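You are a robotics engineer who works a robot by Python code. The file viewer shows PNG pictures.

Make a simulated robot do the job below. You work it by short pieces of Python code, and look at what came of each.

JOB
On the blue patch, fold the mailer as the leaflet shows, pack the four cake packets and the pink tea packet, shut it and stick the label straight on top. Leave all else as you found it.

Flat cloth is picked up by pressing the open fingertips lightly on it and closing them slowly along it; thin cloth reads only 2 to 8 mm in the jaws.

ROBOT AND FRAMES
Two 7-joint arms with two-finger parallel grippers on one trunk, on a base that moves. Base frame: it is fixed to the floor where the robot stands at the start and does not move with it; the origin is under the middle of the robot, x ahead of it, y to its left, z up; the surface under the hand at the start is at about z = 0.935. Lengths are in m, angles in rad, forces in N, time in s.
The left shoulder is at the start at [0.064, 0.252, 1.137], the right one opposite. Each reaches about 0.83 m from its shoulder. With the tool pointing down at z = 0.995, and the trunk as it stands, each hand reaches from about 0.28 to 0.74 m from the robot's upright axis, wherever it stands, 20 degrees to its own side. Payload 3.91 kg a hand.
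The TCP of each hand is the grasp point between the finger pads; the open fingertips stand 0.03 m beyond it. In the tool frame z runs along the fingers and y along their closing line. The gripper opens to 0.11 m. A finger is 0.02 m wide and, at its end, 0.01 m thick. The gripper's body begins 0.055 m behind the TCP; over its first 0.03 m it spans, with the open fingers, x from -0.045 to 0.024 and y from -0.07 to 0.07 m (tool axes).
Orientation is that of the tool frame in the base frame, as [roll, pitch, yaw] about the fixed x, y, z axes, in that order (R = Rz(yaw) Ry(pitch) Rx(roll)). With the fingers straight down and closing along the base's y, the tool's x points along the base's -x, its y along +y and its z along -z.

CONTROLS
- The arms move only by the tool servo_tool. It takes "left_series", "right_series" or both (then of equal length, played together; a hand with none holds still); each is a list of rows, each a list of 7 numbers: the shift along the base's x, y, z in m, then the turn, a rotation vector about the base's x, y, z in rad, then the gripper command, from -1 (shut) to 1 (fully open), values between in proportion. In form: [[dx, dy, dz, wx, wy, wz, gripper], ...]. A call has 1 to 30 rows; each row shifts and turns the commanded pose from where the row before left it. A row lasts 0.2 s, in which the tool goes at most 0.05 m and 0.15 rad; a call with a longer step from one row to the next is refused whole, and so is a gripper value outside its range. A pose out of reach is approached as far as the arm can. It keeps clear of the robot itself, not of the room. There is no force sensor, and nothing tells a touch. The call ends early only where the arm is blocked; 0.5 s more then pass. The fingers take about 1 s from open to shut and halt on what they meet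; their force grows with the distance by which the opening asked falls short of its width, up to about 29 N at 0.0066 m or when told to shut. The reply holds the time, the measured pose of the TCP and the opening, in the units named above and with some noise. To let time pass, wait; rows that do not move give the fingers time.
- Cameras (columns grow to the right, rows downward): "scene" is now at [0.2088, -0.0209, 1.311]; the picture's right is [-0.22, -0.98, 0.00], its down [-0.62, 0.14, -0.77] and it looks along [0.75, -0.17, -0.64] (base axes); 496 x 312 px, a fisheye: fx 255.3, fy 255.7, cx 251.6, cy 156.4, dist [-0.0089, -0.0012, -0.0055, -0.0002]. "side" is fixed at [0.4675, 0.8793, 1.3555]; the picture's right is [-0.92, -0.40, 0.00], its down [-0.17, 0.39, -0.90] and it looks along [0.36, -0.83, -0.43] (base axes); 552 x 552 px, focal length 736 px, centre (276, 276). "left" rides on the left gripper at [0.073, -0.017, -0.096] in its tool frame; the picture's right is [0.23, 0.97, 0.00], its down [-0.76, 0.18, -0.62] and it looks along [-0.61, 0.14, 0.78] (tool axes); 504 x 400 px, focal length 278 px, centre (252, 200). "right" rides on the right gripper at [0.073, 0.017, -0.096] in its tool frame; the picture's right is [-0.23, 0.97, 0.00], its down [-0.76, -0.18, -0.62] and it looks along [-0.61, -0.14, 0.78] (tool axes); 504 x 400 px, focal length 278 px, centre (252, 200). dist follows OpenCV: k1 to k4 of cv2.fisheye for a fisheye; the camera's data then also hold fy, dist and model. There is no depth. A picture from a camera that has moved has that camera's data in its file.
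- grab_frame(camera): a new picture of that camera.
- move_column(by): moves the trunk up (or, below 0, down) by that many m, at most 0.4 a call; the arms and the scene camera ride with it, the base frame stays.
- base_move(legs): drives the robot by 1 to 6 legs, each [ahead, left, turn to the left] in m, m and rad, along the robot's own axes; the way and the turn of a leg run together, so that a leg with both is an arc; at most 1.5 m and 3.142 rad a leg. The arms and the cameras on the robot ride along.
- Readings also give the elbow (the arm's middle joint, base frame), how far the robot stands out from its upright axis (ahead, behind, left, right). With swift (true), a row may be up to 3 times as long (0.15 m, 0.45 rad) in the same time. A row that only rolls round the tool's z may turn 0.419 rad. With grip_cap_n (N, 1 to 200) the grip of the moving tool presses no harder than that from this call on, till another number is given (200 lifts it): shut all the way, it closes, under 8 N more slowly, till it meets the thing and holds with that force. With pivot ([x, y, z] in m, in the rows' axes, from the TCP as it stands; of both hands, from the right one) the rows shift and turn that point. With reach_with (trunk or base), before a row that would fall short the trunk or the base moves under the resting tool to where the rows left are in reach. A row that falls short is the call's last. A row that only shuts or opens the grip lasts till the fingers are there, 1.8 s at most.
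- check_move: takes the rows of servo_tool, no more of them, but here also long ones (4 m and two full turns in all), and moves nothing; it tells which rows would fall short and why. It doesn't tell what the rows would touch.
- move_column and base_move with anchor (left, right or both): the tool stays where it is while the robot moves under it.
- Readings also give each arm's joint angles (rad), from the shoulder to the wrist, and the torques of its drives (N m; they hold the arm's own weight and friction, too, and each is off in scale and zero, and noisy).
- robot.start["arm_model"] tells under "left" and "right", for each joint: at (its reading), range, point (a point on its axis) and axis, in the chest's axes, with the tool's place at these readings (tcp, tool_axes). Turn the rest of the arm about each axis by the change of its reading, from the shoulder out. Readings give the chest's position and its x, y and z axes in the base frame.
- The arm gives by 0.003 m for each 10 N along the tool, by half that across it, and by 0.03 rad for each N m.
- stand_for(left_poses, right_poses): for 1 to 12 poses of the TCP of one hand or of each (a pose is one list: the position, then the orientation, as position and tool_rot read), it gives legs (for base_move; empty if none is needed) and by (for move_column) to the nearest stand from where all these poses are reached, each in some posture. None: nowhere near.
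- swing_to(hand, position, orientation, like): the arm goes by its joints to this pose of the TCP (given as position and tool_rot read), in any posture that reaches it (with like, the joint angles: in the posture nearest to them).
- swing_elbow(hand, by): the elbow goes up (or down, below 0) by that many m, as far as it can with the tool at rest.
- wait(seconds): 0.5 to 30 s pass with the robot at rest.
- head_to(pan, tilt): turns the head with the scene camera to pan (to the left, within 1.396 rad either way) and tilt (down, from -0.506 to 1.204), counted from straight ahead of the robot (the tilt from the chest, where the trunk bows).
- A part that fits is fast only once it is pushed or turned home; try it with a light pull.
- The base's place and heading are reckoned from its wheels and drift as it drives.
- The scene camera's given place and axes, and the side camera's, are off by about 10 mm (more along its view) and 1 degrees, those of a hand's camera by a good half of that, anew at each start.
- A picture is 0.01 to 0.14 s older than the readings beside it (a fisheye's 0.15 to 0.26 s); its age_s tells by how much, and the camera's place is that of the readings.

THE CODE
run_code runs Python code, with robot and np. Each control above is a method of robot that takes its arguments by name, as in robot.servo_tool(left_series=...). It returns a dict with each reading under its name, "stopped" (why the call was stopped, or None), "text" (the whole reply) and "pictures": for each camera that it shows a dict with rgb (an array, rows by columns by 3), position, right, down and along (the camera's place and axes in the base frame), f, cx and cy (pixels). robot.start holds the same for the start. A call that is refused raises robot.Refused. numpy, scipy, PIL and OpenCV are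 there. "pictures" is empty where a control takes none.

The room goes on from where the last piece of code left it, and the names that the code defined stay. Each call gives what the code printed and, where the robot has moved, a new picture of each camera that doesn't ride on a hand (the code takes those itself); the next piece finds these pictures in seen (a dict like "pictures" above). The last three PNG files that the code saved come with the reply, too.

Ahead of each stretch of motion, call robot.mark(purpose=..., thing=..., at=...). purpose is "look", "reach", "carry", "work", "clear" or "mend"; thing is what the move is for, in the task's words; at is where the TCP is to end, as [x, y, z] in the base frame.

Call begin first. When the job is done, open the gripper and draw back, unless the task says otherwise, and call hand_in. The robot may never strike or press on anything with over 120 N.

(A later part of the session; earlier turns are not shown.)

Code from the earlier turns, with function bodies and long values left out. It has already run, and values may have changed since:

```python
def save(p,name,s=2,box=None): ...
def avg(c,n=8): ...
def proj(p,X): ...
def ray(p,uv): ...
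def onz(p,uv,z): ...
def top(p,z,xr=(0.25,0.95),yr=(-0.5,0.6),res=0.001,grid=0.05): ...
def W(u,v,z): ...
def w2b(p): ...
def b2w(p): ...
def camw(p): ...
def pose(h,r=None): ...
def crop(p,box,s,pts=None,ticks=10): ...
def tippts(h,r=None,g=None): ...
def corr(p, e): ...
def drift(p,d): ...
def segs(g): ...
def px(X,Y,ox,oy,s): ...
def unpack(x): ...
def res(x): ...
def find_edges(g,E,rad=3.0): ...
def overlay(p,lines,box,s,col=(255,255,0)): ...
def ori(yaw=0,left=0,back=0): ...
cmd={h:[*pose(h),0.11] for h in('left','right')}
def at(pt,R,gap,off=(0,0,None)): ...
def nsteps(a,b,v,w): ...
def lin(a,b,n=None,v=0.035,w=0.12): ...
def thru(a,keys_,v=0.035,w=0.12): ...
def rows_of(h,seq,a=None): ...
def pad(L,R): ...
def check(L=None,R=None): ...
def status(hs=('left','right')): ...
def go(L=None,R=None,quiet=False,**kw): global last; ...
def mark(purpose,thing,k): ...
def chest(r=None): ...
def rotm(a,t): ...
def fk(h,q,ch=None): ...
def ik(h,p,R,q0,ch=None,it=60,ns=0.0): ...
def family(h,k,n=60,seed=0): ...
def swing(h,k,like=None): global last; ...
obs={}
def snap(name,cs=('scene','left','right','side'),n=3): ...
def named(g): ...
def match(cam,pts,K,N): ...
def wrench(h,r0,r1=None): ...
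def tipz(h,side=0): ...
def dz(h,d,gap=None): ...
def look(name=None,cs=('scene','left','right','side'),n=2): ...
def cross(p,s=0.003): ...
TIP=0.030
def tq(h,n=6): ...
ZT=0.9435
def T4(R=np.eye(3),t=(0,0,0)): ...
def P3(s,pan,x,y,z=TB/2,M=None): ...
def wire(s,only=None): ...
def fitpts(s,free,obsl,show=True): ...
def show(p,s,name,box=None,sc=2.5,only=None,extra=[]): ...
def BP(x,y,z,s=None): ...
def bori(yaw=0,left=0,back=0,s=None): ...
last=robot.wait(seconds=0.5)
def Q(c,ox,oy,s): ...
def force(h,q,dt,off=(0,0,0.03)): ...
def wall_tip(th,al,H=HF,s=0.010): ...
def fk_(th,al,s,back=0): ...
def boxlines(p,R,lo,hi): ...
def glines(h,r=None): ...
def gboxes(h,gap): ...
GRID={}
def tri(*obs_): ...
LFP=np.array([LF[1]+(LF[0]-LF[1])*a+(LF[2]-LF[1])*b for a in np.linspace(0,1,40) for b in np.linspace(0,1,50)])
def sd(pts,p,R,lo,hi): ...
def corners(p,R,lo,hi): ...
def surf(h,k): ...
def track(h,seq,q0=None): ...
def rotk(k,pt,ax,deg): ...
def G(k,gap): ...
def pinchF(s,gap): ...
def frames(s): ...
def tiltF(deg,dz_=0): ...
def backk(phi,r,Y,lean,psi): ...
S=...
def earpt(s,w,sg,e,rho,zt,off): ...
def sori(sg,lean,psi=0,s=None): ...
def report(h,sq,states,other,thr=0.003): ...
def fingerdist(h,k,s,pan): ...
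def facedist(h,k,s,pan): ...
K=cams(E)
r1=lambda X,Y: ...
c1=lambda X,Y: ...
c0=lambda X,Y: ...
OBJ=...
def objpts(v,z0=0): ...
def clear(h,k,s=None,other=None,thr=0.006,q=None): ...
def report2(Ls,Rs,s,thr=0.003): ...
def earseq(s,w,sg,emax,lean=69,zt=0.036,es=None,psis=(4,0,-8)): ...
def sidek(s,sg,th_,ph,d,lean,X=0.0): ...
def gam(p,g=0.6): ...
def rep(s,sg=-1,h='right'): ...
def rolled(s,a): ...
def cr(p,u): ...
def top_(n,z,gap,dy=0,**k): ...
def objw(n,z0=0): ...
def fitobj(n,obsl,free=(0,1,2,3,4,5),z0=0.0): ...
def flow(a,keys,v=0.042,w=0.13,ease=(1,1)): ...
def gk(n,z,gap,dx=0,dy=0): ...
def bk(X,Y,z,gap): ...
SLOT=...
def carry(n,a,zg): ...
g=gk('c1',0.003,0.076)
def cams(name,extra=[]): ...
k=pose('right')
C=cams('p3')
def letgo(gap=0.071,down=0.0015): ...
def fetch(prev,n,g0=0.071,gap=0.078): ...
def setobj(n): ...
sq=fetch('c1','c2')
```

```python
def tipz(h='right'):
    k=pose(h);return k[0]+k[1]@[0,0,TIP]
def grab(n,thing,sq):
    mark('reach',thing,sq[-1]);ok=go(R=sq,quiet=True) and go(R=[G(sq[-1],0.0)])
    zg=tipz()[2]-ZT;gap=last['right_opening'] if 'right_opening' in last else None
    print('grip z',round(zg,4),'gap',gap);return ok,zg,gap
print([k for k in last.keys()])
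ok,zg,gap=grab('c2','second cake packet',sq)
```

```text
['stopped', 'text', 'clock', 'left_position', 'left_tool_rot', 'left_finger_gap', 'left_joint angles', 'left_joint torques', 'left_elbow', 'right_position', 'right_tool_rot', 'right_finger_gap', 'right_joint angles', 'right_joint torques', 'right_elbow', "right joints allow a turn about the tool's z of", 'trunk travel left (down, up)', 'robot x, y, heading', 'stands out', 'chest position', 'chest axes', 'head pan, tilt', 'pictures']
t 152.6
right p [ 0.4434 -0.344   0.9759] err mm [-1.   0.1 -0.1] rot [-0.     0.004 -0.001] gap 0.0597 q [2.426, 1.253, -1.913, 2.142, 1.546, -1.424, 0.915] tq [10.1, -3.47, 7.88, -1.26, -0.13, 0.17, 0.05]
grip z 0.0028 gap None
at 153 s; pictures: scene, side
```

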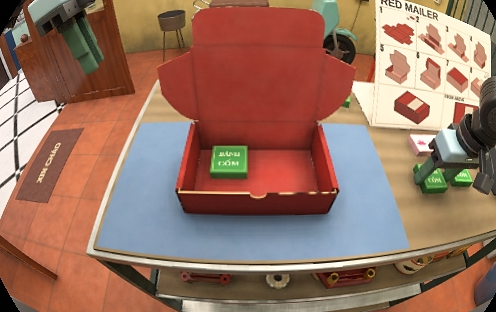

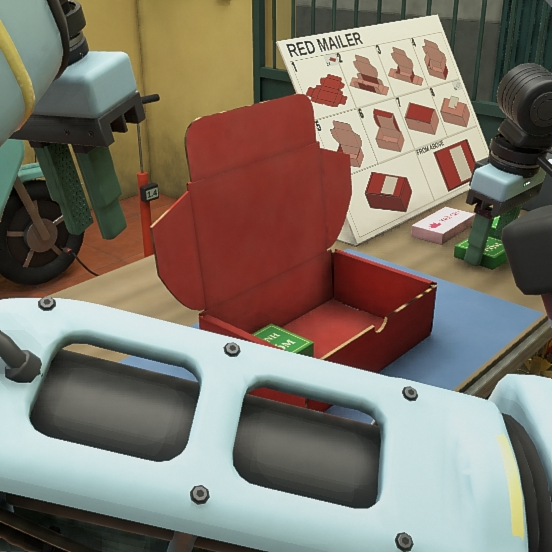

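```python
def grab(n,thing,sq):
    mark('reach',thing,sq[-1]);ok=go(R=sq,quiet=True) and go(R=[G(sq[-1],0.0)])
    zg=tipz()[2]-ZT;gap=last['right_finger_gap']
    print('grip z',round(zg,4),'gap',gap);return ok,zg,gap
def put(n,thing,zg,sq=None):
    sq=sq or carry(n,cmd['right'],zg-0.002);mark('carry',thing,sq[-1]);ok=go(R=sq)
    print('tip',np.round(tipz()-BP(0,0,0),4),'packet bottom',round(tipz()[2]-ZT-zg,4),'aim',SLOT[n][2]);return ok
put('c2','second cake packet',zg)
C=cams('p4')
```

```text
t 155.9
right p [0.481  0.0414 0.9966] err mm [-0.8  0.4  3.3] rot [-0.002 -0.003 -0.005] gap 0.0594 q [2.403, 0.098, -1.822, 1.621, 1.742, -1.333, 1.471] tq [13.28, 1.17, 6.3, -2.07, 0.23, 0.4, 0.04]
tip [0.0278 0.0446 0.0236] packet bottom 0.0207 aim 0.0194
at 156 s; pictures: scene, side, b.png
```

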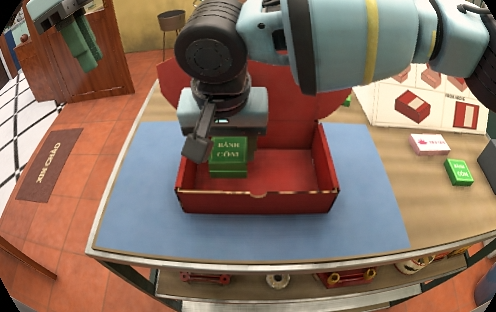

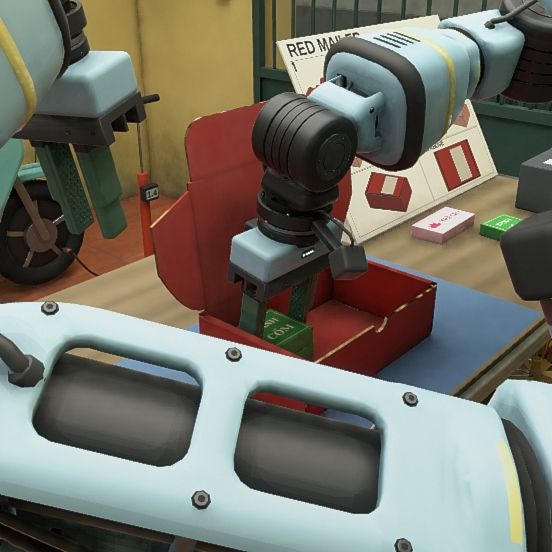

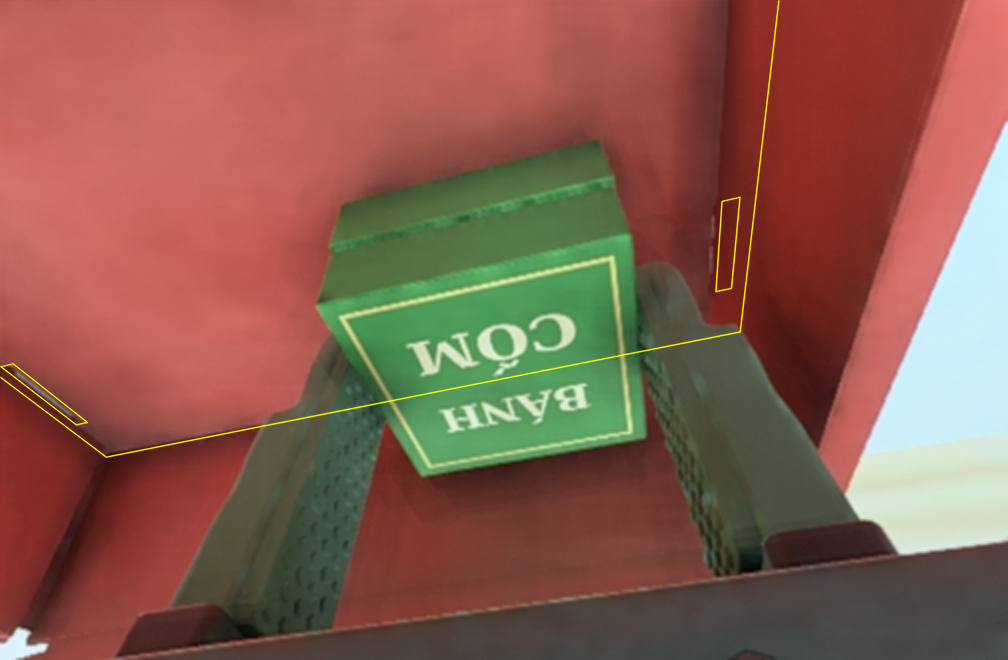

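```python
mark('clear','second cake packet',bk(0.027,0.044,0.06,0))
go(R=letgo(down=0.0)[1:],quiet=True);setobj('c2')
sq=fetch('c2','c3')
report('right',sq[-5:],[S]*5,cmd['left'],thr=0.006)
ok,zg,gap=grab('c3','third cake packet',sq)
C=look('p5',['right'],n=2);show(gam(C['right'],0.8),None,'a.png',box=(0,0,504,330),sc=2)
if ok and 0.055<gap<0.062:
    put('c3','third cake packet',zg);C=cams('p6')
```

```text
[ 0.003 -0.399  0.063] [ 2.65  1.31 -1.97  1.99  1.67 -1.55  0.72]  
[ 0.002 -0.424  0.053] [ 2.64  1.36 -1.98  1.96  1.64 -1.54  0.66]  
[ 0.002 -0.435  0.041] [ 2.62  1.38 -2.    1.96  1.62 -1.52  0.65]  
[ 0.002 -0.435  0.018] [ 2.59  1.39 -2.02  1.97  1.58 -1.47  0.65]  
[ 0.002 -0.435  0.003] [ 2.56  1.39 -2.04  1.98  1.56 -1.43  0.66]  f+/table:1 f+/c3:7 f-/table:1 f-/c3:8
t 161.6
right p [ 0.4544 -0.4365  0.9765] err mm [-0.4  1.   0.5] rot [ 0.001 -0.002  0.   ] gap 0.0595 q [2.386, 1.4, -1.864, 1.976, 1.536, -1.452, 0.663] tq [9.18, -4.8, 8.24, -1.04, -0.06, 0.18, 0.06]
grip z 0.0035 gap 0.0595
t 165.0
right p [ 0.4828 -0.0454  0.9799] err mm [-0.   1.5  3. ] rot [ 0.001 -0.001 -0.   ] gap 0.0597 q [2.375, 0.346, -1.869, 1.833, 1.658, -1.295, 1.44] tq [14.5, 0.69, 6.59, -1.92, -0.1, 0.35, 0.12]
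tip [ 0.0295 -0.0422  0.0069] packet bottom 0.0034 aim 0.0024
at 165 s; pictures: scene, side, a.png, b.png
```

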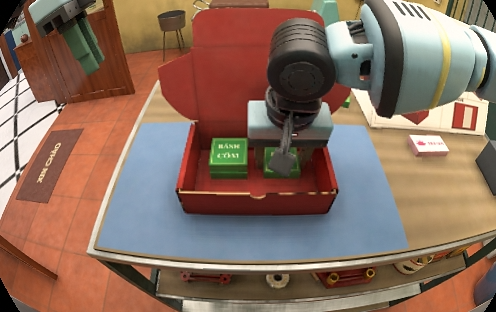

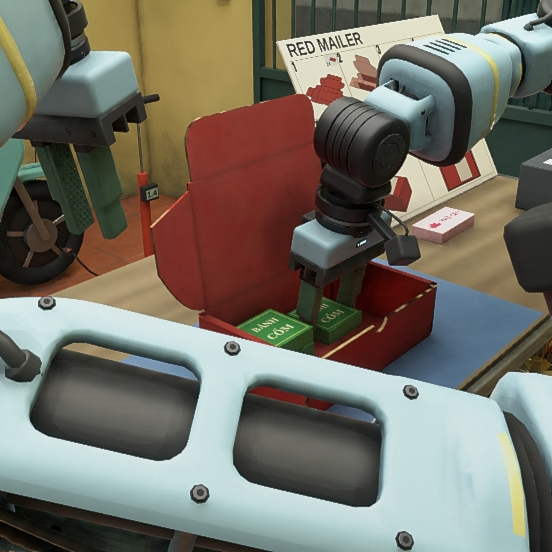

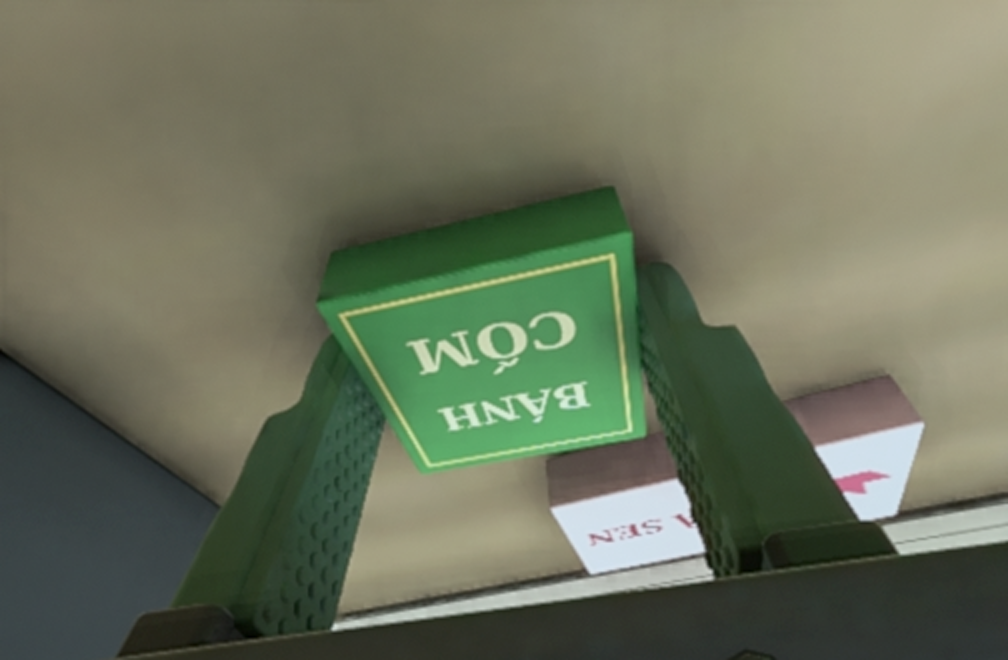

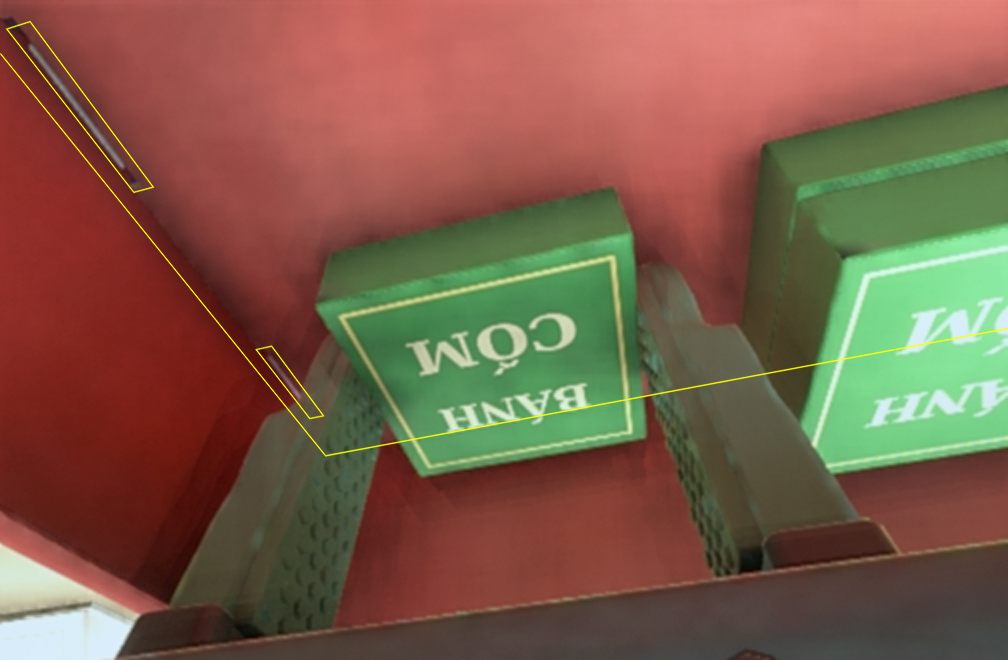

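```python
print(K.keys()); print(LFP.shape,LFP.min(0),LFP.max(0))
cs=obs['p1']['scene']
for nm,(X_,Y_) in {'front':(1087,565),'rear':(1003,370)}.items(): print(nm,onz(cs,px(X_,Y_,130,0,4.5),ZT))
ims=[]
for nm,c in K.items():
    try:
        u=proj(c,np.array([0.704,-0.23,ZT]));print(nm,np.round(u),np.round(c['position'],2))
    except Exception as e: print(nm,e)
```

```text
dict_keys(['C1', 'L1', 'R1', 'S0', 'C0', 'L0', 'S1', 'R2', 'R3', 'L3', 'C3', 'S3', 'R0'])
(2000, 3) [ 0.59825023 -0.6796541   0.94704603] [ 0.75625628 -0.2552682   1.21003047]
front [ 0.60673468 -0.26064983  0.9435    ]
rear [ 0.78818359 -0.27045186  0.9435    ]
C1 [347.  99.] [0.2  0.01 1.29]
L1 [-52. 233.] [0.35 0.11 1.21]
R1 [321. 230.] [ 0.41 -0.26  1.22]
S0 [289. 233.] [0.04 0.52 1.36]
C0 [208. 116.] [ 0.1  -0.42  1.3 ]
L0 [110. 310.] [ 0.19 -0.26  1.21]
S1 [289. 233.] [0.04 0.52 1.36]
R2 [-168.   -9.] [ 0.32 -0.16  1.16]
R3 [-416.  -61.] [ 0.31 -0.13  1.08]
L3 [ 29. 223.] [0.4  0.08 1.08]
C3 [346. 101.] [0.2  0.01 1.29]
S3 [289. 233.] [0.04 0.52 1.36]
R0 [452. 269.] [ 0.37 -0.59  1.22]
at 165 s; pictures: none, as the robot has not moved
```

```python
def objl(n):
    p=objw(n);b=p.copy();b[:,2]=ZT
    return [(p[i],p[i+1]) for i in range(4)]+[(p[i],b[i]) for i in range(4)]
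LS=[(np.array([0.604,-0.260,ZT]),np.array([0.79,-0.268,ZT])),(np.array([0.604,-0.260,ZT]),np.array([0.751,-0.255,1.208]))]
show(gam(K['R1'],0.8),None,'a.png',box=(200,120,420,300),sc=5,extra=objl('c4')+LS)
show(gam(K['C1'],0.8),None,'b.png',box=(310,0,430,140),sc=7,extra=objl('c4')+LS)
show(gam(K['S0'],0.8),None,'c.png',box=(240,20,420,270),sc=4,extra=objl('c4')+LS)
```

```text
at 165 s; pictures: a.png, b.png, c.png
```

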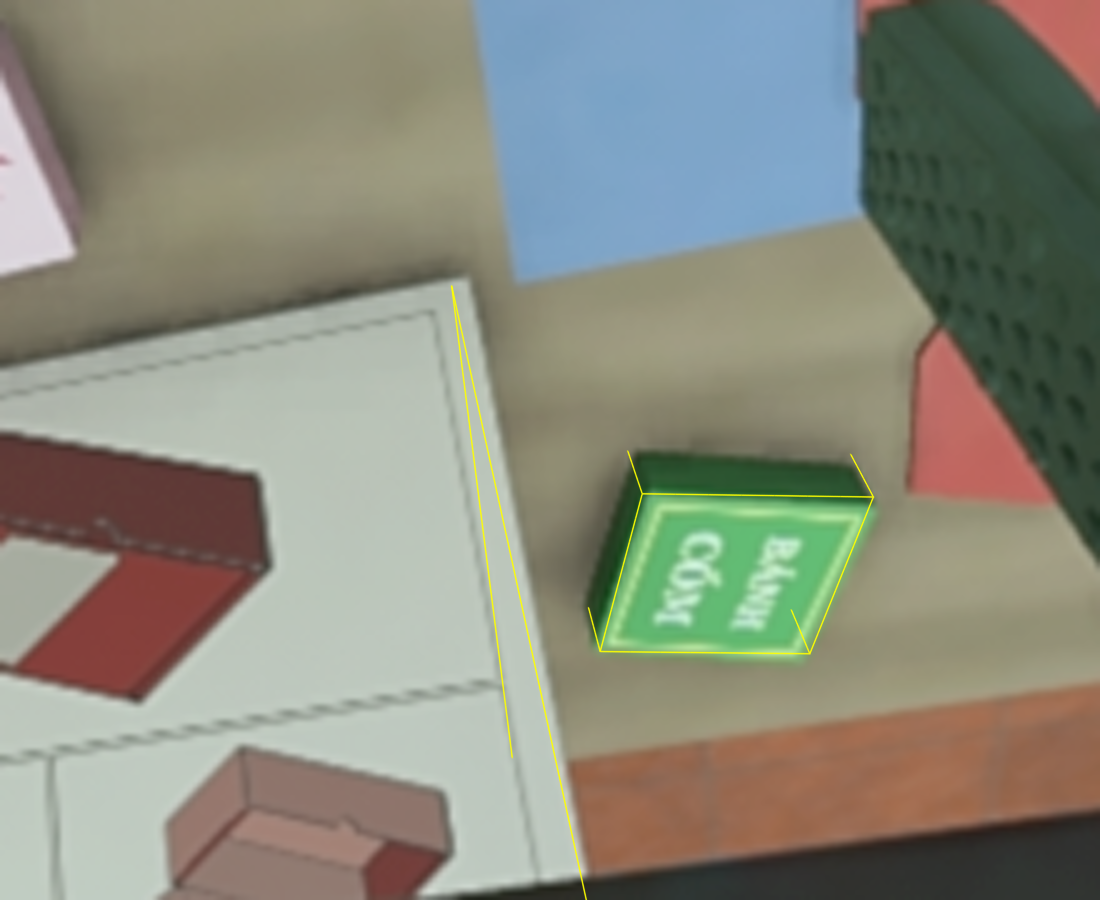

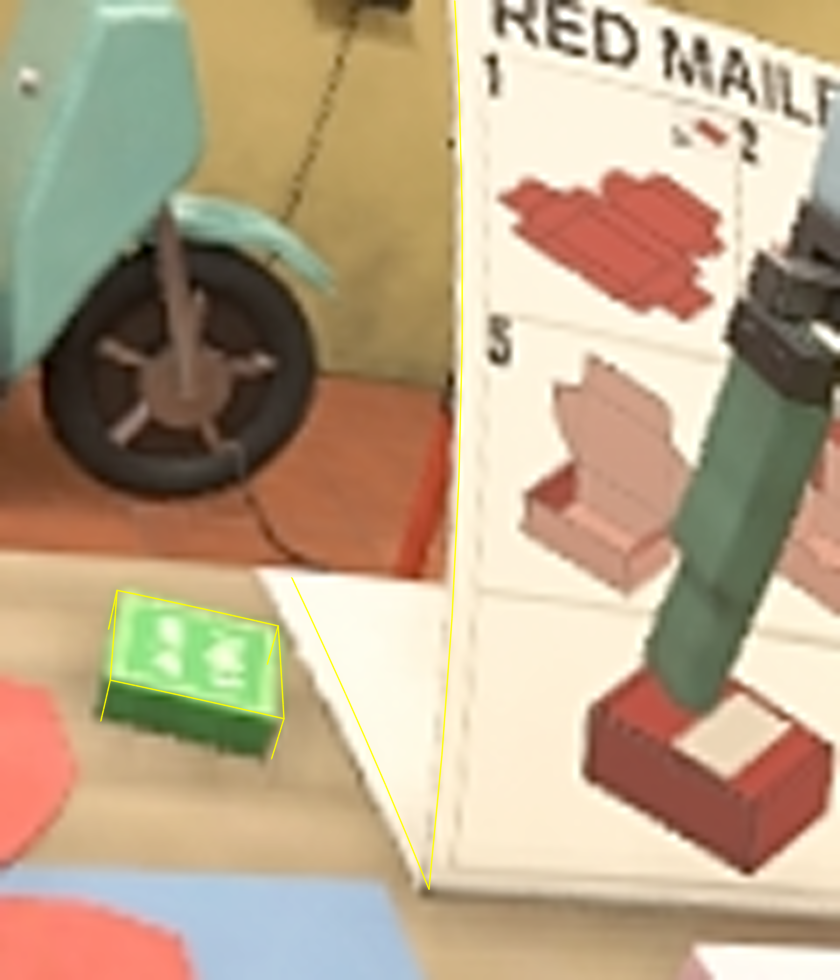

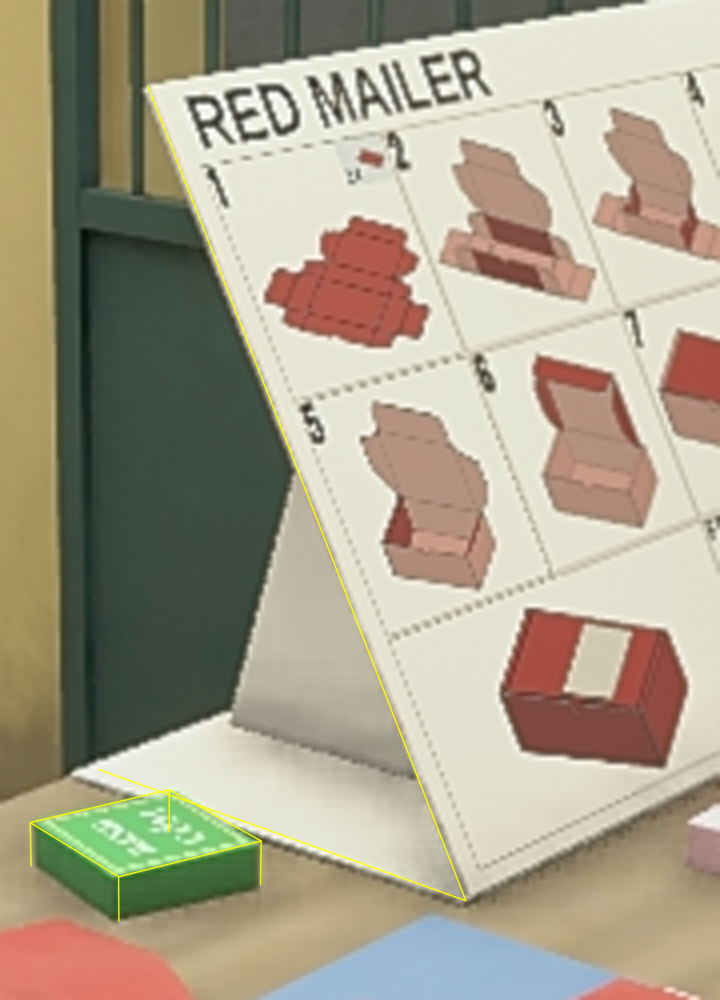

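```python
OBJ['c4']=[0.705,-0.2005,-15,0.06,0.06,0.017];setobj('c3')
print(last['trunk travel left (down, up)'],last['stands out'],last['chest position'])
def o4(yaw,left,back): return rotm(np.array([0,0,1.]),np.radians(-15))@ori(yaw,left,back)
q0=np.array(last['right_joint angles'])
def mind(h,k,q,pts):
    d=min(sd(pts,k[0],k[1],lo,hi).min() for n,(lo,hi) in gboxes(h,k[2]).items())
    p,R,P_,J=fk(h,q);u=P_[5]-P_[3];u/=np.linalg.norm(u);fa=np.array([P_[5]-u*t for t in np.linspace(0.10,0.33,12)])
    return d,np.linalg.norm(pts[:,None]-fa[None],axis=2).min()-0.06,np.linalg.norm(pts-P_[5],axis=1).min()-0.068
M=frames(S);LIDP=np.vstack([(GRID[p]@M[p].T)[:,:3] for p in('Lid','T','DR')])
for yaw,left,back in [(0,0,10),(0,0,20),(0,0,30),(0,5,20),(0,8,20),(0,8,30),(-90,0,0),(-90,10,0),(-90,10,6),(-90,20,6),(-90,5,10),(-90,10,10)]:
    k=at([0.705,-0.2005,ZT+0.004],o4(yaw,left,back),0.074)
    sq=lin(bk(0.03,-0.2,0.1,0.07),k,10);tr=track('right',lin(cmd['right'],sq[0],5)+sq);q_,e=tr[-1]
    print((yaw,left,back),'err %.4f'%e,np.round(q_,2),'leaf',np.round(mind('right',k,q_,LFP),3),'lid',np.round(mind('right',k,q_,LIDP),3))
```

```text
[-0.395, 0.119] [0.556, 0.292, 0.544, 0.402] [0.2967, 0.3938, 1.1446]
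(0, 0, 10) err 0.0001 [ 2.21  0.29 -1.89  0.85  1.75 -1.36  0.8 ] leaf [0.001 0.073 0.014] lid [0.037 0.043 0.068]
(0, 0, 20) err 0.0000 [ 2.25  0.39 -1.93  1.13  1.57 -1.22  1.02] leaf [0.003 0.094 0.038] lid [0.019 0.041 0.03 ]
(0, 0, 30) err 0.0000 [ 2.28  0.44 -1.97  1.33  1.35 -1.13  1.24] leaf [0.007 0.111 0.059] lid [ 0.011  0.039 -0.008]
(0, 5, 20) err 0.0000 [ 2.26  0.33 -1.95  1.08  1.56 -1.28  1.01] leaf [0.013 0.094 0.048] lid [0.021 0.027 0.031]
(0, 8, 20) err 0.0000 [ 2.26  0.29 -1.97  1.04  1.55 -1.31  1.  ] leaf [0.019 0.094 0.055] lid [0.022 0.019 0.031]
(0, 8, 30) err 0.0000 [ 2.29  0.36 -2.01  1.26  1.35 -1.22  1.2 ] leaf [0.02  0.11  0.073] lid [ 0.011  0.017 -0.007]
(-90, 0, 0) err 0.0012 [ 2.12  0.   -1.96  0.19  1.96 -1.58  2.  ] leaf [ 0.008  0.054 -0.009] lid [0.107 0.019 0.104]
(-90, 10, 0) err 0.0171 [ 2.17  0.05 -2.    0.43  1.88 -1.61  2.17] leaf [0.037 0.068 0.026] lid [0.107 0.015 0.087]
(-90, 10, 6) err 0.0001 [ 2.18  0.06 -2.    0.47  1.81 -1.53  2.2 ] leaf [0.037 0.072 0.033] lid [0.094 0.012 0.081]
(-90, 20, 6) err 0.0125 [ 2.1  -0.15 -2.07  0.12  1.73 -1.64  2.06] leaf [0.053 0.096 0.066] lid [ 0.096 -0.026  0.071]
(-90, 5, 10) err 0.0001 [ 2.23  0.21 -1.98  0.78  1.78 -1.39  2.35] leaf [0.027 0.075 0.026] lid [0.087 0.031 0.068]
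(-90, 10, 10) err 0.0000 [ 2.22  0.15 -2.    0.69  1.75 -1.45  2.33] leaf [0.037 0.078 0.041] lid [0.086 0.018 0.067]
at 165 s; pictures: none, as the robot has not moved
```

```python
from scipy.optimize import minimize
LF2=np.vstack([LFP[LFP[:,1]>-0.34],np.linspace([0.600,-0.255,ZT],[0.751,-0.255,1.208],60)])
def k4(z,gap,off=0.011,dx=0,dy=0,yw=-12,left=3,back=17):
    R=rotm(np.array([0,0,1.]),np.radians(yw))@ori(0,left,back);u=np.array([-np.sin(np.radians(-15)),np.cos(np.radians(-15)),0])
    return at(np.array([0.705+dx,-0.2005+dy,ZT+z])+u*off,R,gap)
def wk(x,y,z,gap,yw=0,left=0,back=10): return at([x,y,ZT+z],rotm(np.array([0,0,1.]),np.radians(yw))@ori(0,left,back),gap)
def prof(sq,q0=None,pr=True):
    tr=track('right',sq,q0);o=[]
    for k,(q_,e) in zip(sq,tr):
        a=mind('right',k,q_,LF2);b=mind('right',k,q_,LIDP);o.append(a+b)
        if pr: print(np.round(k[0]+k[1]@[0,0,TIP]-[0,0,ZT],3),np.round(q_,2),'e%.3f'%e if e>1e-3 else '','leaf',np.round(np.array(a)*1e3),'lid',np.round(np.array(b)*1e3))
    return np.array(o)
a=G(cmd['right'],0.071)
keys=[bk(0.027,-0.044,0.045,0.071),bk(0.012,-0.08,0.10,0.068),wk(0.50,-0.19,0.125,0.06),wk(0.58,-0.21,0.135,0.06,-4,2,12),wk(0.665,-0.19,0.115,0.08,-9,3,13),k4(0.06,0.092,dx=-0.008,back=14),k4(0.005,0.092)]
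sq=flow(a,keys)
o=prof(sq);print(o.min(0))
```

```text
[ 0.487 -0.047  0.025] [ 2.4   0.35 -1.85  1.83  1.69 -1.32  1.42]  leaf [193. 243. 257.] lid [24. 87. 41.]
[ 0.482 -0.052  0.064] [ 2.47  0.37 -1.8   1.83  1.77 -1.38  1.4 ]  leaf [201. 262. 273.] lid [ 35. 103.  53.]
[ 0.472 -0.079  0.097] [ 2.53  0.46 -1.77  1.88  1.82 -1.43  1.37]  leaf [199. 278. 279.] lid [ 51. 134.  75.]
[ 0.475 -0.115  0.111] [ 2.55  0.56 -1.77  1.91  1.83 -1.47  1.3 ]  leaf [181. 278. 266.] lid [ 50. 157.  84.]
[ 0.486 -0.162  0.119] [ 2.56  0.67 -1.78  1.91  1.83 -1.5   1.19]  leaf [157. 276. 244.] lid [ 46. 182.  95.]
[ 0.501 -0.191  0.125] [ 2.57  0.73 -1.78  1.86  1.82 -1.52  1.1 ]  leaf [140. 271. 227.] lid [ 31. 191. 104.]
[ 0.537 -0.204  0.132] [ 2.55  0.69 -1.8   1.73  1.8  -1.54  1.03]  leaf [112. 252. 201.] lid [  7. 182.  98.]
[ 0.582 -0.21   0.135] [ 2.52  0.61 -1.81  1.54  1.77 -1.54  0.96]  leaf [ 77. 224. 167.] lid [ 19. 165.  88.]
[ 0.624 -0.201  0.13 ] [ 2.48  0.5  -1.83  1.34  1.75 -1.53  0.9 ]  leaf [ 41. 191. 134.] lid [ 45. 136.  74.]
[ 0.661 -0.19   0.117] [ 2.42  0.38 -1.84  1.13  1.74 -1.51  0.85]  leaf [ 16. 160. 106.] lid [ 33. 105.  65.]
[ 0.687 -0.19   0.09 ] [ 2.36  0.32 -1.85  0.99  1.71 -1.47  0.82]  leaf [  9. 131.  77.] lid [19. 83. 60.]
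[ 0.702 -0.19   0.05 ] [ 2.29  0.29 -1.88  0.95  1.68 -1.4   0.84]  leaf [ 11. 106.  55.] lid [20. 57. 53.]
[ 0.707 -0.19   0.02 ] [ 2.25  0.3  -1.9   0.98  1.64 -1.32  0.87]  leaf [16. 93. 46.] lid [23. 37. 48.]
[ 0.708 -0.19   0.005] [ 2.24  0.31 -1.91  1.    1.62 -1.29  0.9 ]  leaf [18. 88. 43.] lid [25. 28. 42.]
[0.00899235 0.08798554 0.04261971 0.00684824 0.02820844 0.04089341]
at 165 s; pictures: none, as the robot has not moved
```

```python
keysA=[bk(0.027,-0.044,0.045,0.071),bk(0.012,-0.08,0.10,0.068),wk(0.495,-0.195,0.125,0.055),wk(0.565,-0.218,0.138,0.05,-3,2,11),wk(0.63,-0.195,0.135,0.07,-7,3,12),wk(0.675,-0.176,0.112,0.085,-9,4,13)]
keysB=[k4(0.06,0.092,off=0.019,dx=-0.006,back=14,left=4),k4(0.024,0.092,off=0.012,back=16),k4(0.005,0.092)]
sA=flow(a,keysA);sB=flow(sA[-1],keysB,v=0.035)
o=prof(sA+sB);print(o.min(0));check(R=[a]+sA+sB)
```

```text
[ 0.487 -0.047  0.025] [ 2.4   0.35 -1.85  1.83  1.69 -1.32  1.42]  leaf [193. 243. 256.] lid [24. 86. 41.]
[ 0.483 -0.051  0.063] [ 2.46  0.37 -1.8   1.83  1.76 -1.38  1.4 ]  leaf [201. 261. 272.] lid [ 35. 102.  52.]
[ 0.472 -0.077  0.096] [ 2.52  0.46 -1.77  1.88  1.82 -1.43  1.37]  leaf [200. 277. 279.] lid [ 50. 133.  75.]
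[ 0.473 -0.111  0.109] [ 2.55  0.55 -1.77  1.91  1.83 -1.46  1.31]  leaf [184. 279. 268.] lid [ 51. 155.  83.]
[ 0.481 -0.157  0.117] [ 2.56  0.67 -1.78  1.92  1.83 -1.49  1.21]  leaf [162. 277. 249.] lid [ 50. 182.  95.]
[ 0.493 -0.192  0.124] [ 2.57  0.74 -1.78  1.9   1.83 -1.52  1.12]  leaf [146. 276. 233.] lid [ 39. 195. 109.]
[ 0.521 -0.209  0.133] [ 2.57  0.73 -1.79  1.79  1.81 -1.55  1.04]  leaf [126. 262. 212.] lid [ 24. 192. 108.]
[ 0.564 -0.218  0.138] [ 2.54  0.66 -1.81  1.6   1.79 -1.56  0.95]  leaf [ 92. 236. 179.] lid [ 22. 178. 100.]
[ 0.602 -0.207  0.137] [ 2.51  0.55 -1.82  1.42  1.77 -1.55  0.92]  leaf [ 61. 208. 151.] lid [ 40. 152.  84.]
[ 0.639 -0.192  0.133] [ 2.47  0.43 -1.83  1.22  1.76 -1.55  0.88]  leaf [ 34. 181. 127.] lid [ 44. 120.  71.]
[ 0.664 -0.181  0.12 ] [ 2.42  0.34 -1.84  1.08  1.74 -1.53  0.84]  leaf [ 23. 159. 110.] lid [26. 95. 62.]
[ 0.675 -0.176  0.112] [ 2.4   0.3  -1.84  1.01  1.73 -1.52  0.82]  leaf [ 26. 150. 102.] lid [17. 82. 58.]
[ 0.686 -0.177  0.099] [ 2.37  0.28 -1.85  0.96  1.72 -1.5   0.81]  leaf [ 21. 137.  90.] lid [14. 74. 55.]
[ 0.701 -0.181  0.07 ] [ 2.32  0.25 -1.87  0.89  1.7  -1.45  0.8 ]  leaf [ 20. 116.  70.] lid [25. 60. 53.]
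[ 0.707 -0.186  0.04 ] [ 2.28  0.27 -1.89  0.92  1.67 -1.38  0.84]  leaf [ 17. 101.  54.] lid [22. 47. 50.]
[ 0.708 -0.189  0.016] [ 2.25  0.3  -1.91  0.98  1.64 -1.31  0.88]  leaf [17. 92. 45.] lid [24. 34. 48.]
[ 0.708 -0.19   0.005] [ 2.24  0.31 -1.91  1.    1.62 -1.29  0.9 ]  leaf [18. 88. 43.] lid [25. 28. 42.]
[0.01709527 0.08804472 0.04261933 0.01443047 0.02824471 0.04080076]
CHECK: every row is in reach
at 165 s; pictures: scene, side
```

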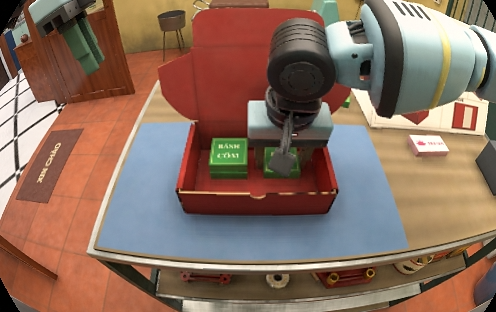

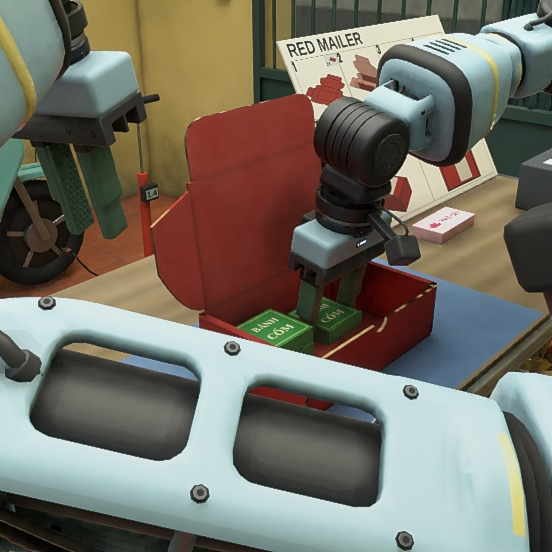

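```python
mark('clear','third cake packet',keysA[0])
go(R=[a],quiet=True)
mark('reach','fourth cake packet',sB[-1])
go(R=sA)
C=look('p7',n=3)
LS=[(np.array([0.600,-0.255,ZT]),np.array([0.79,-0.255,ZT])),(np.array([0.600,-0.255,ZT]),np.array([0.751,-0.255,1.208]))]
show(gam(C['right'],0.8),S,'a.png',box=(0,0,504,330),sc=2.5,extra=objl('c4')+LS,only=['Lid','DR','T','B'])
```

```text
t 168.5
right p [ 0.6688 -0.1719  1.0828] err mm [ 0.1  1.  -1.9] rot [0.001 0.003 0.002] gap 0.085 q [2.405, 0.305, -1.824, 1.014, 1.721, -1.532, 0.82] tq [21.11, 0.45, 6.16, -2.8, -0.29, 0.25, 0.09]
at 168 s; pictures: scene, side, a.png
```

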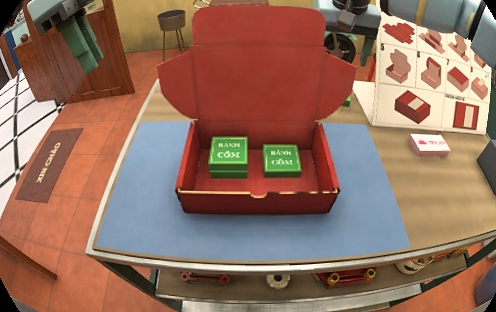

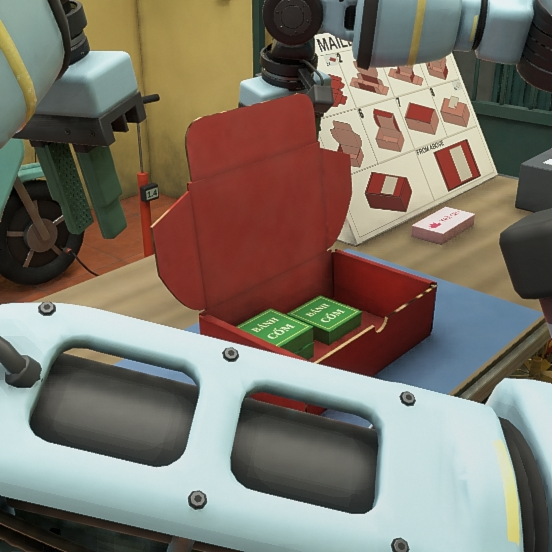

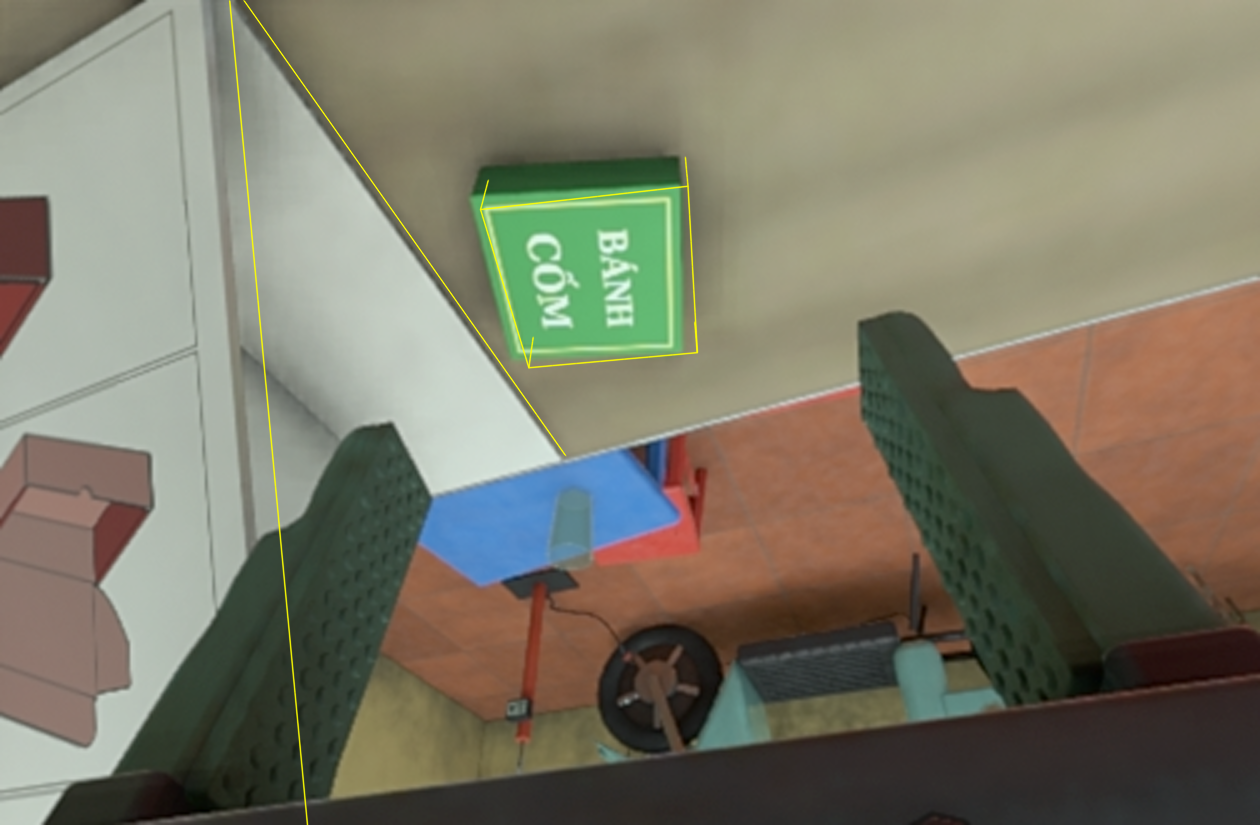

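```python
q=Q(C['right'],0,0,2.5)
o=fitobj('c4',[q(0,(-1,-1,1),472,196),q(0,(-1,1,1),681,187),q(0,(1,1,1),682,353),q(0,(1,-1,1),512,358),q(0,(-1,-1,0),481,168),q(0,(-1,1,0),679,157)],free=(0,1,2))
OBJ['c4']=o
def k4(z,gap,off=0.010,dx=0,dy=0,yw=-16,left=3,back=17):
    o=OBJ['c4'];R=rotm(np.array([0,0,1.]),np.radians(yw))@ori(0,left,back);u=np.array([-np.sin(np.radians(o[2])),np.cos(np.radians(o[2])),0])
    return at(np.array([o[0]+dx,o[1]+dy,ZT+z])+u*off,R,gap)
keysB=[k4(0.06,0.094,off=0.019,dx=-0.004,back=14,left=4,yw=-13),k4(0.024,0.094,off=0.011,back=16),k4(0.0065,0.094)]
sB=flow(cmd['right'],keysB,v=0.032)
o=prof(sB);print(o.min(0))
print([clear('right',k,S,thr=0.005) for k in sB[-2:]])
```

```text
c4 [0.7022, -0.2032, -18.6657, 0.06, 0.06, 0.017] [-0.1, 0.3, 0.5, -0.4, -0.1, 0.0, -0.3, 0.7, -0.5, -0.2, 0.4, -0.0]
[ 0.686 -0.178  0.099] [ 2.37  0.28 -1.83  0.95  1.71 -1.51  0.81]  leaf [ 20. 136.  89.] lid [15. 73. 57.]
[ 0.702 -0.183  0.071] [ 2.32  0.25 -1.85  0.87  1.69 -1.47  0.8 ]  leaf [ 17. 115.  68.] lid [27. 61. 56.]
[ 0.705 -0.19   0.041] [ 2.28  0.28 -1.87  0.92  1.66 -1.4   0.88]  leaf [ 13. 101.  54.] lid [22. 48. 51.]
[ 0.706 -0.193  0.018] [ 2.26  0.3  -1.89  0.98  1.62 -1.34  0.94]  leaf [14. 92. 46.] lid [25. 35. 47.]
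[ 0.705 -0.194  0.006] [ 2.25  0.31 -1.9   1.    1.6  -1.32  0.97]  leaf [15. 89. 44.] lid [25. 28. 42.]
[0.01333507 0.08876142 0.04366633 0.01493169 0.02834234 0.04222514]
['f-/c4:7 F-/leaflet:15 body/leaflet:15', 'f+/table:1 f-/c4:6 F-/leaflet:16 body/leaflet:15']
at 168 s; pictures: none, as the robot has not moved
```

```python
keysB[-1]=k4(0.007,0.094,left=2.5)
sB=flow(cmd['right'],keysB,v=0.032)
ok,zg,gap=grab('c4','fourth cake packet',sB)
C=look('p8',['right'],n=3)
q_=last['right_joint angles']
show(gam(C['right'],0.8),None,'a.png',box=(0,0,504,330),sc=2.5)
```

```text
t 172.2
right p [ 0.697  -0.1921  0.9794] err mm [-0.2 -2.1  0.2] rot [-0.001  0.002 -0.002] gap 0.0598 q [2.274, 0.319, -1.932, 1.019, 1.635, -1.304, 0.969] tq [21.46, -0.26, 6.27, -3.04, -0.25, 0.17, 0.07]
grip z 0.0072 gap 0.0598
at 172 s; pictures: scene, side, a.png
```

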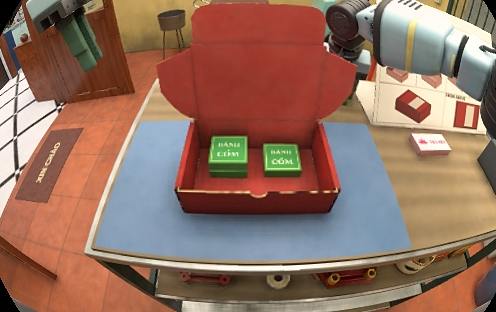

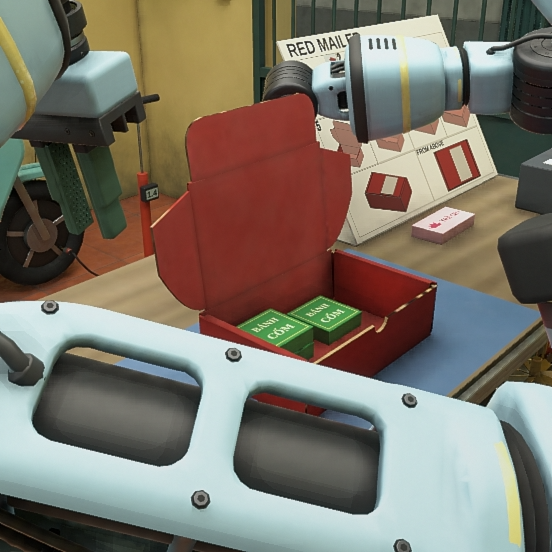

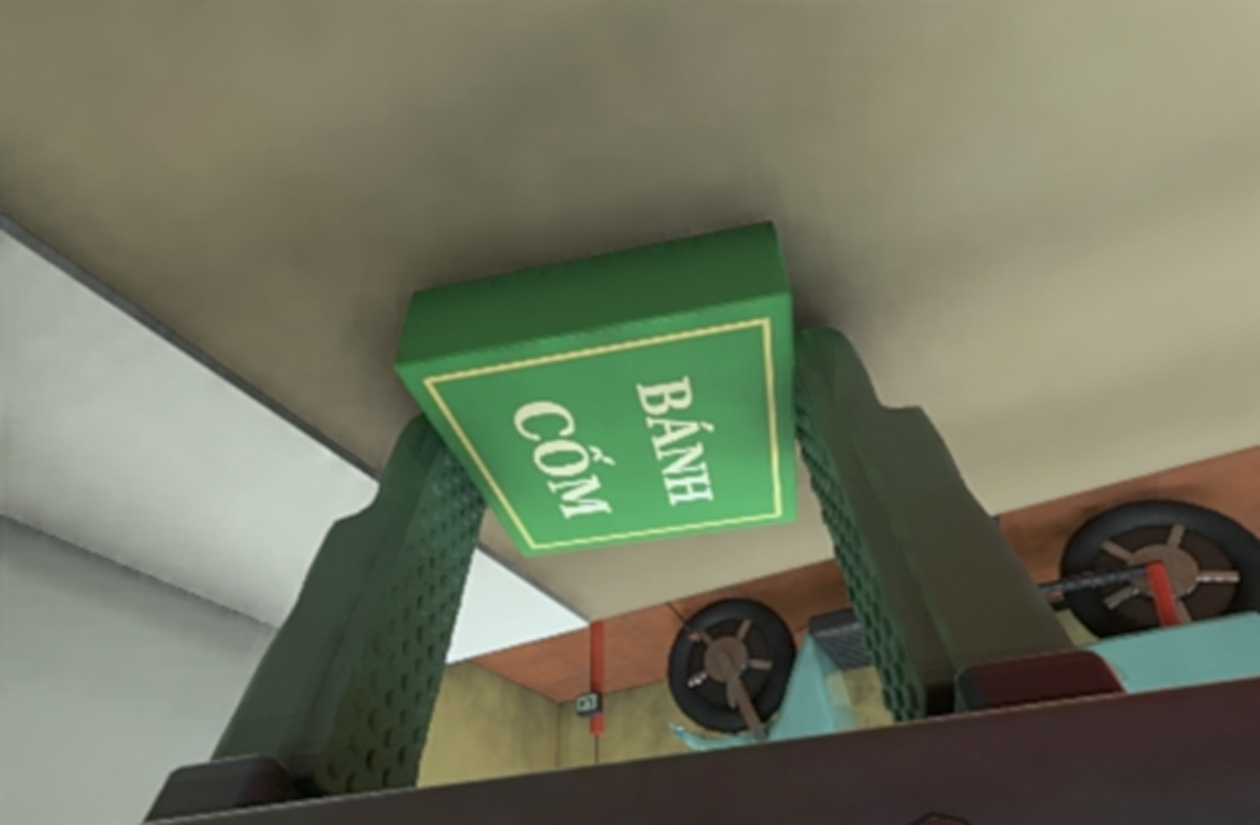

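```python
def bk17(X,Y,z): return at(BP(X,Y,z),bori(0,back=17),0.0)
X,Y,z=SLOT['c4'];zg=0.0065
keys=[G(k4(0.03,0,off=0.012,back=16,left=3),0),G(k4(0.065,0,off=0.020,dx=-0.005,back=14,left=4,yw=-13),0),wk(0.675,-0.176,0.112,0,-9,4,13),wk(0.63,-0.195,0.135,0,-7,3,12),wk(0.565,-0.222,0.138,0,-3,2,11),wk(0.485,-0.195,0.125,0,0,0,13),
 bk17(0.012,-0.08,0.098),bk17(X-0.001,Y,z+zg+0.03),bk17(X,Y,z+zg-0.002)]
sq=flow(cmd['right'],keys,v=0.038)
o=prof([G(k,0.06) for k in sq],pr=False);print(len(sq),np.round(o.min(0),3))
cp=np.array([[u,v,w] for u in(-.03,0,.03) for v in(-.03,0,.03) for w in (0.019,0.037)])
print('cake-lid',min(np.linalg.norm((k[0]+cp@k[1].T)[:,None]-LIDP[None],axis=2).min() for k in sq))
if o.min()>0.011:
    put('c4','fourth cake packet',zg,sq);C=cams('p9')
```

```text
16 [0.014 0.095 0.048 0.015 0.039 0.048]
cake-lid 0.015735739013983622
t 175.8
right p [ 0.4775 -0.0473  0.999 ] err mm [-1.7 -0.3  2.9] rot [-0.002 -0.007 -0.004] gap 0.0597 q [2.423, 0.361, -1.866, 1.929, 1.552, -1.295, 1.55] tq [13.03, 0.45, 5.92, -2.37, 0.08, 0.33, -0.01]
tip [ 0.028  -0.0441  0.0269] packet bottom 0.0204 aim 0.0194
at 176 s; pictures: scene, side, b.png
```

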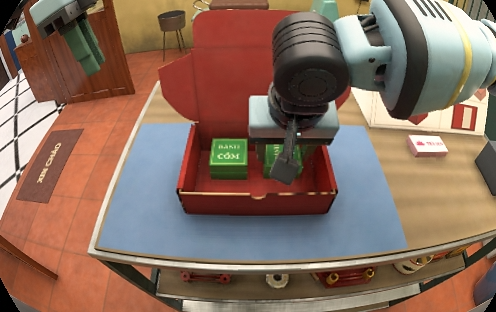

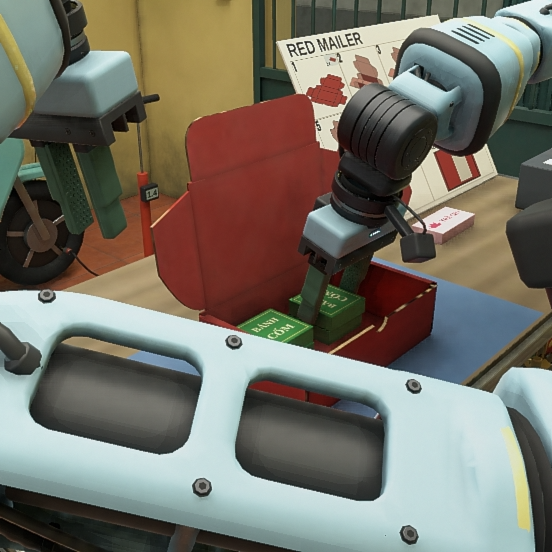

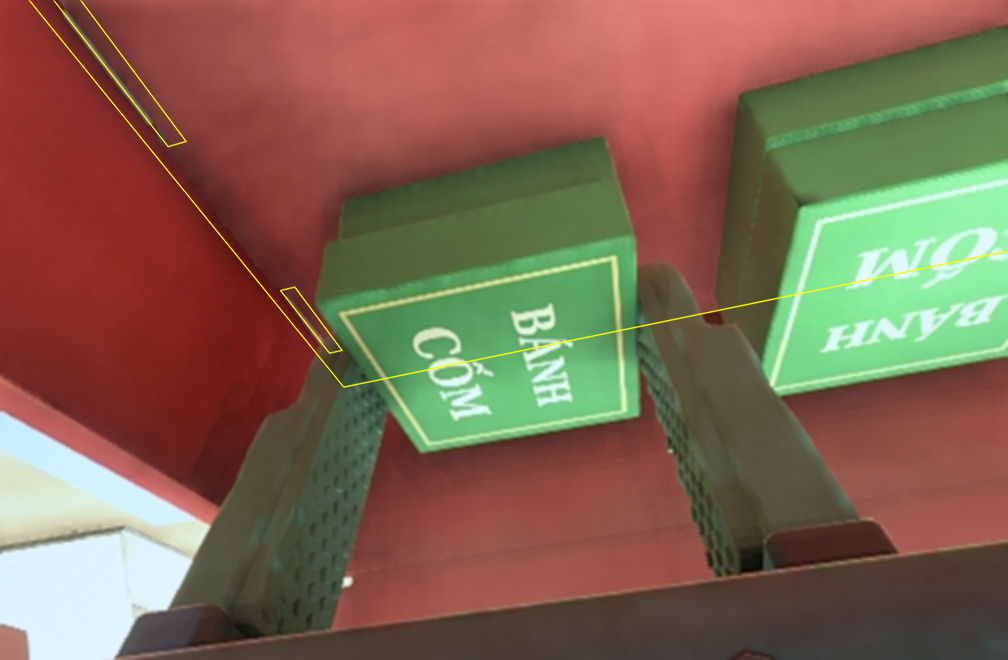

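```python
mark('clear','fourth cake packet',bk(0.027,-0.044,0.06,0))
go(R=[G(cmd['right'],0.071)],quiet=True);setobj('c4')
sq=flow(cmd['right'],[at(BP(0.022,-0.044,0.06),bori(0,back=16),0.071),bk(0.008,-0.08,0.094,0.074),bk(0.015,-0.20,0.09,0.09),gk('tea',0.045,0.11)])
report('right',sq,[S]*len(sq),cmd['left'],thr=0.006)
mark('reach','pink tea packet',gk('tea',0.003,0.11))
go(R=sq)
C=look('p10',n=3)
show(gam(C['right'],0.8),None,'a.png',box=(0,0,504,330),sc=2.5,extra=objl('tea'))
show(gam(C['scene'],0.8),S,'b.png',box=(150,120,360,230),sc=5,only=['base'])
```

```text
[ 0.026 -0.044  0.044] [ 2.44  0.37 -1.84  1.92  1.6  -1.32  1.52]  f+/c4:8 f-/c4:8 F-/R1:6 F-/R2:6
[ 0.016 -0.053  0.079] [ 2.49  0.4  -1.79  1.9   1.72 -1.38  1.45]  
[ 0.009 -0.087  0.094] [ 2.51  0.5  -1.77  1.92  1.8  -1.43  1.37]  
[ 0.011 -0.125  0.093] [ 2.52  0.61 -1.79  1.97  1.79 -1.44  1.31]  
[ 0.014 -0.166  0.092] [ 2.52  0.72 -1.8   2.    1.78 -1.45  1.23]  
[ 0.018 -0.205  0.09 ] [ 2.53  0.82 -1.82  2.01  1.76 -1.47  1.14]  
[ 0.025 -0.242  0.086] [ 2.52  0.91 -1.84  2.    1.74 -1.48  1.04]  
[ 0.035 -0.279  0.079] [ 2.51  0.99 -1.85  1.97  1.71 -1.48  0.93]  
[ 0.047 -0.314  0.07 ] [ 2.5   1.04 -1.87  1.91  1.69 -1.47  0.82]  
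[ 0.063 -0.35   0.059] [ 2.47  1.08 -1.89  1.82  1.67 -1.46  0.7 ]  
[ 0.076 -0.376  0.05 ] [ 2.45  1.1  -1.9   1.75  1.66 -1.44  0.61]  
[ 0.082 -0.388  0.045] [ 2.44  1.1  -1.9   1.71  1.66 -1.43  0.56]  
t 179.9
right p [ 0.5348 -0.3892  1.0193] err mm [-0.8  1.6  1.3] rot [-0.001 -0.003  0.   ] gap 0.1086 q [2.428, 1.1, -1.89, 1.71, 1.653, -1.431, 0.567] tq [13.2, -4.53, 8.6, -1.69, -0.13, 0.22, 0.07]
at 180 s; pictures: scene, side, a.png, b.png
```

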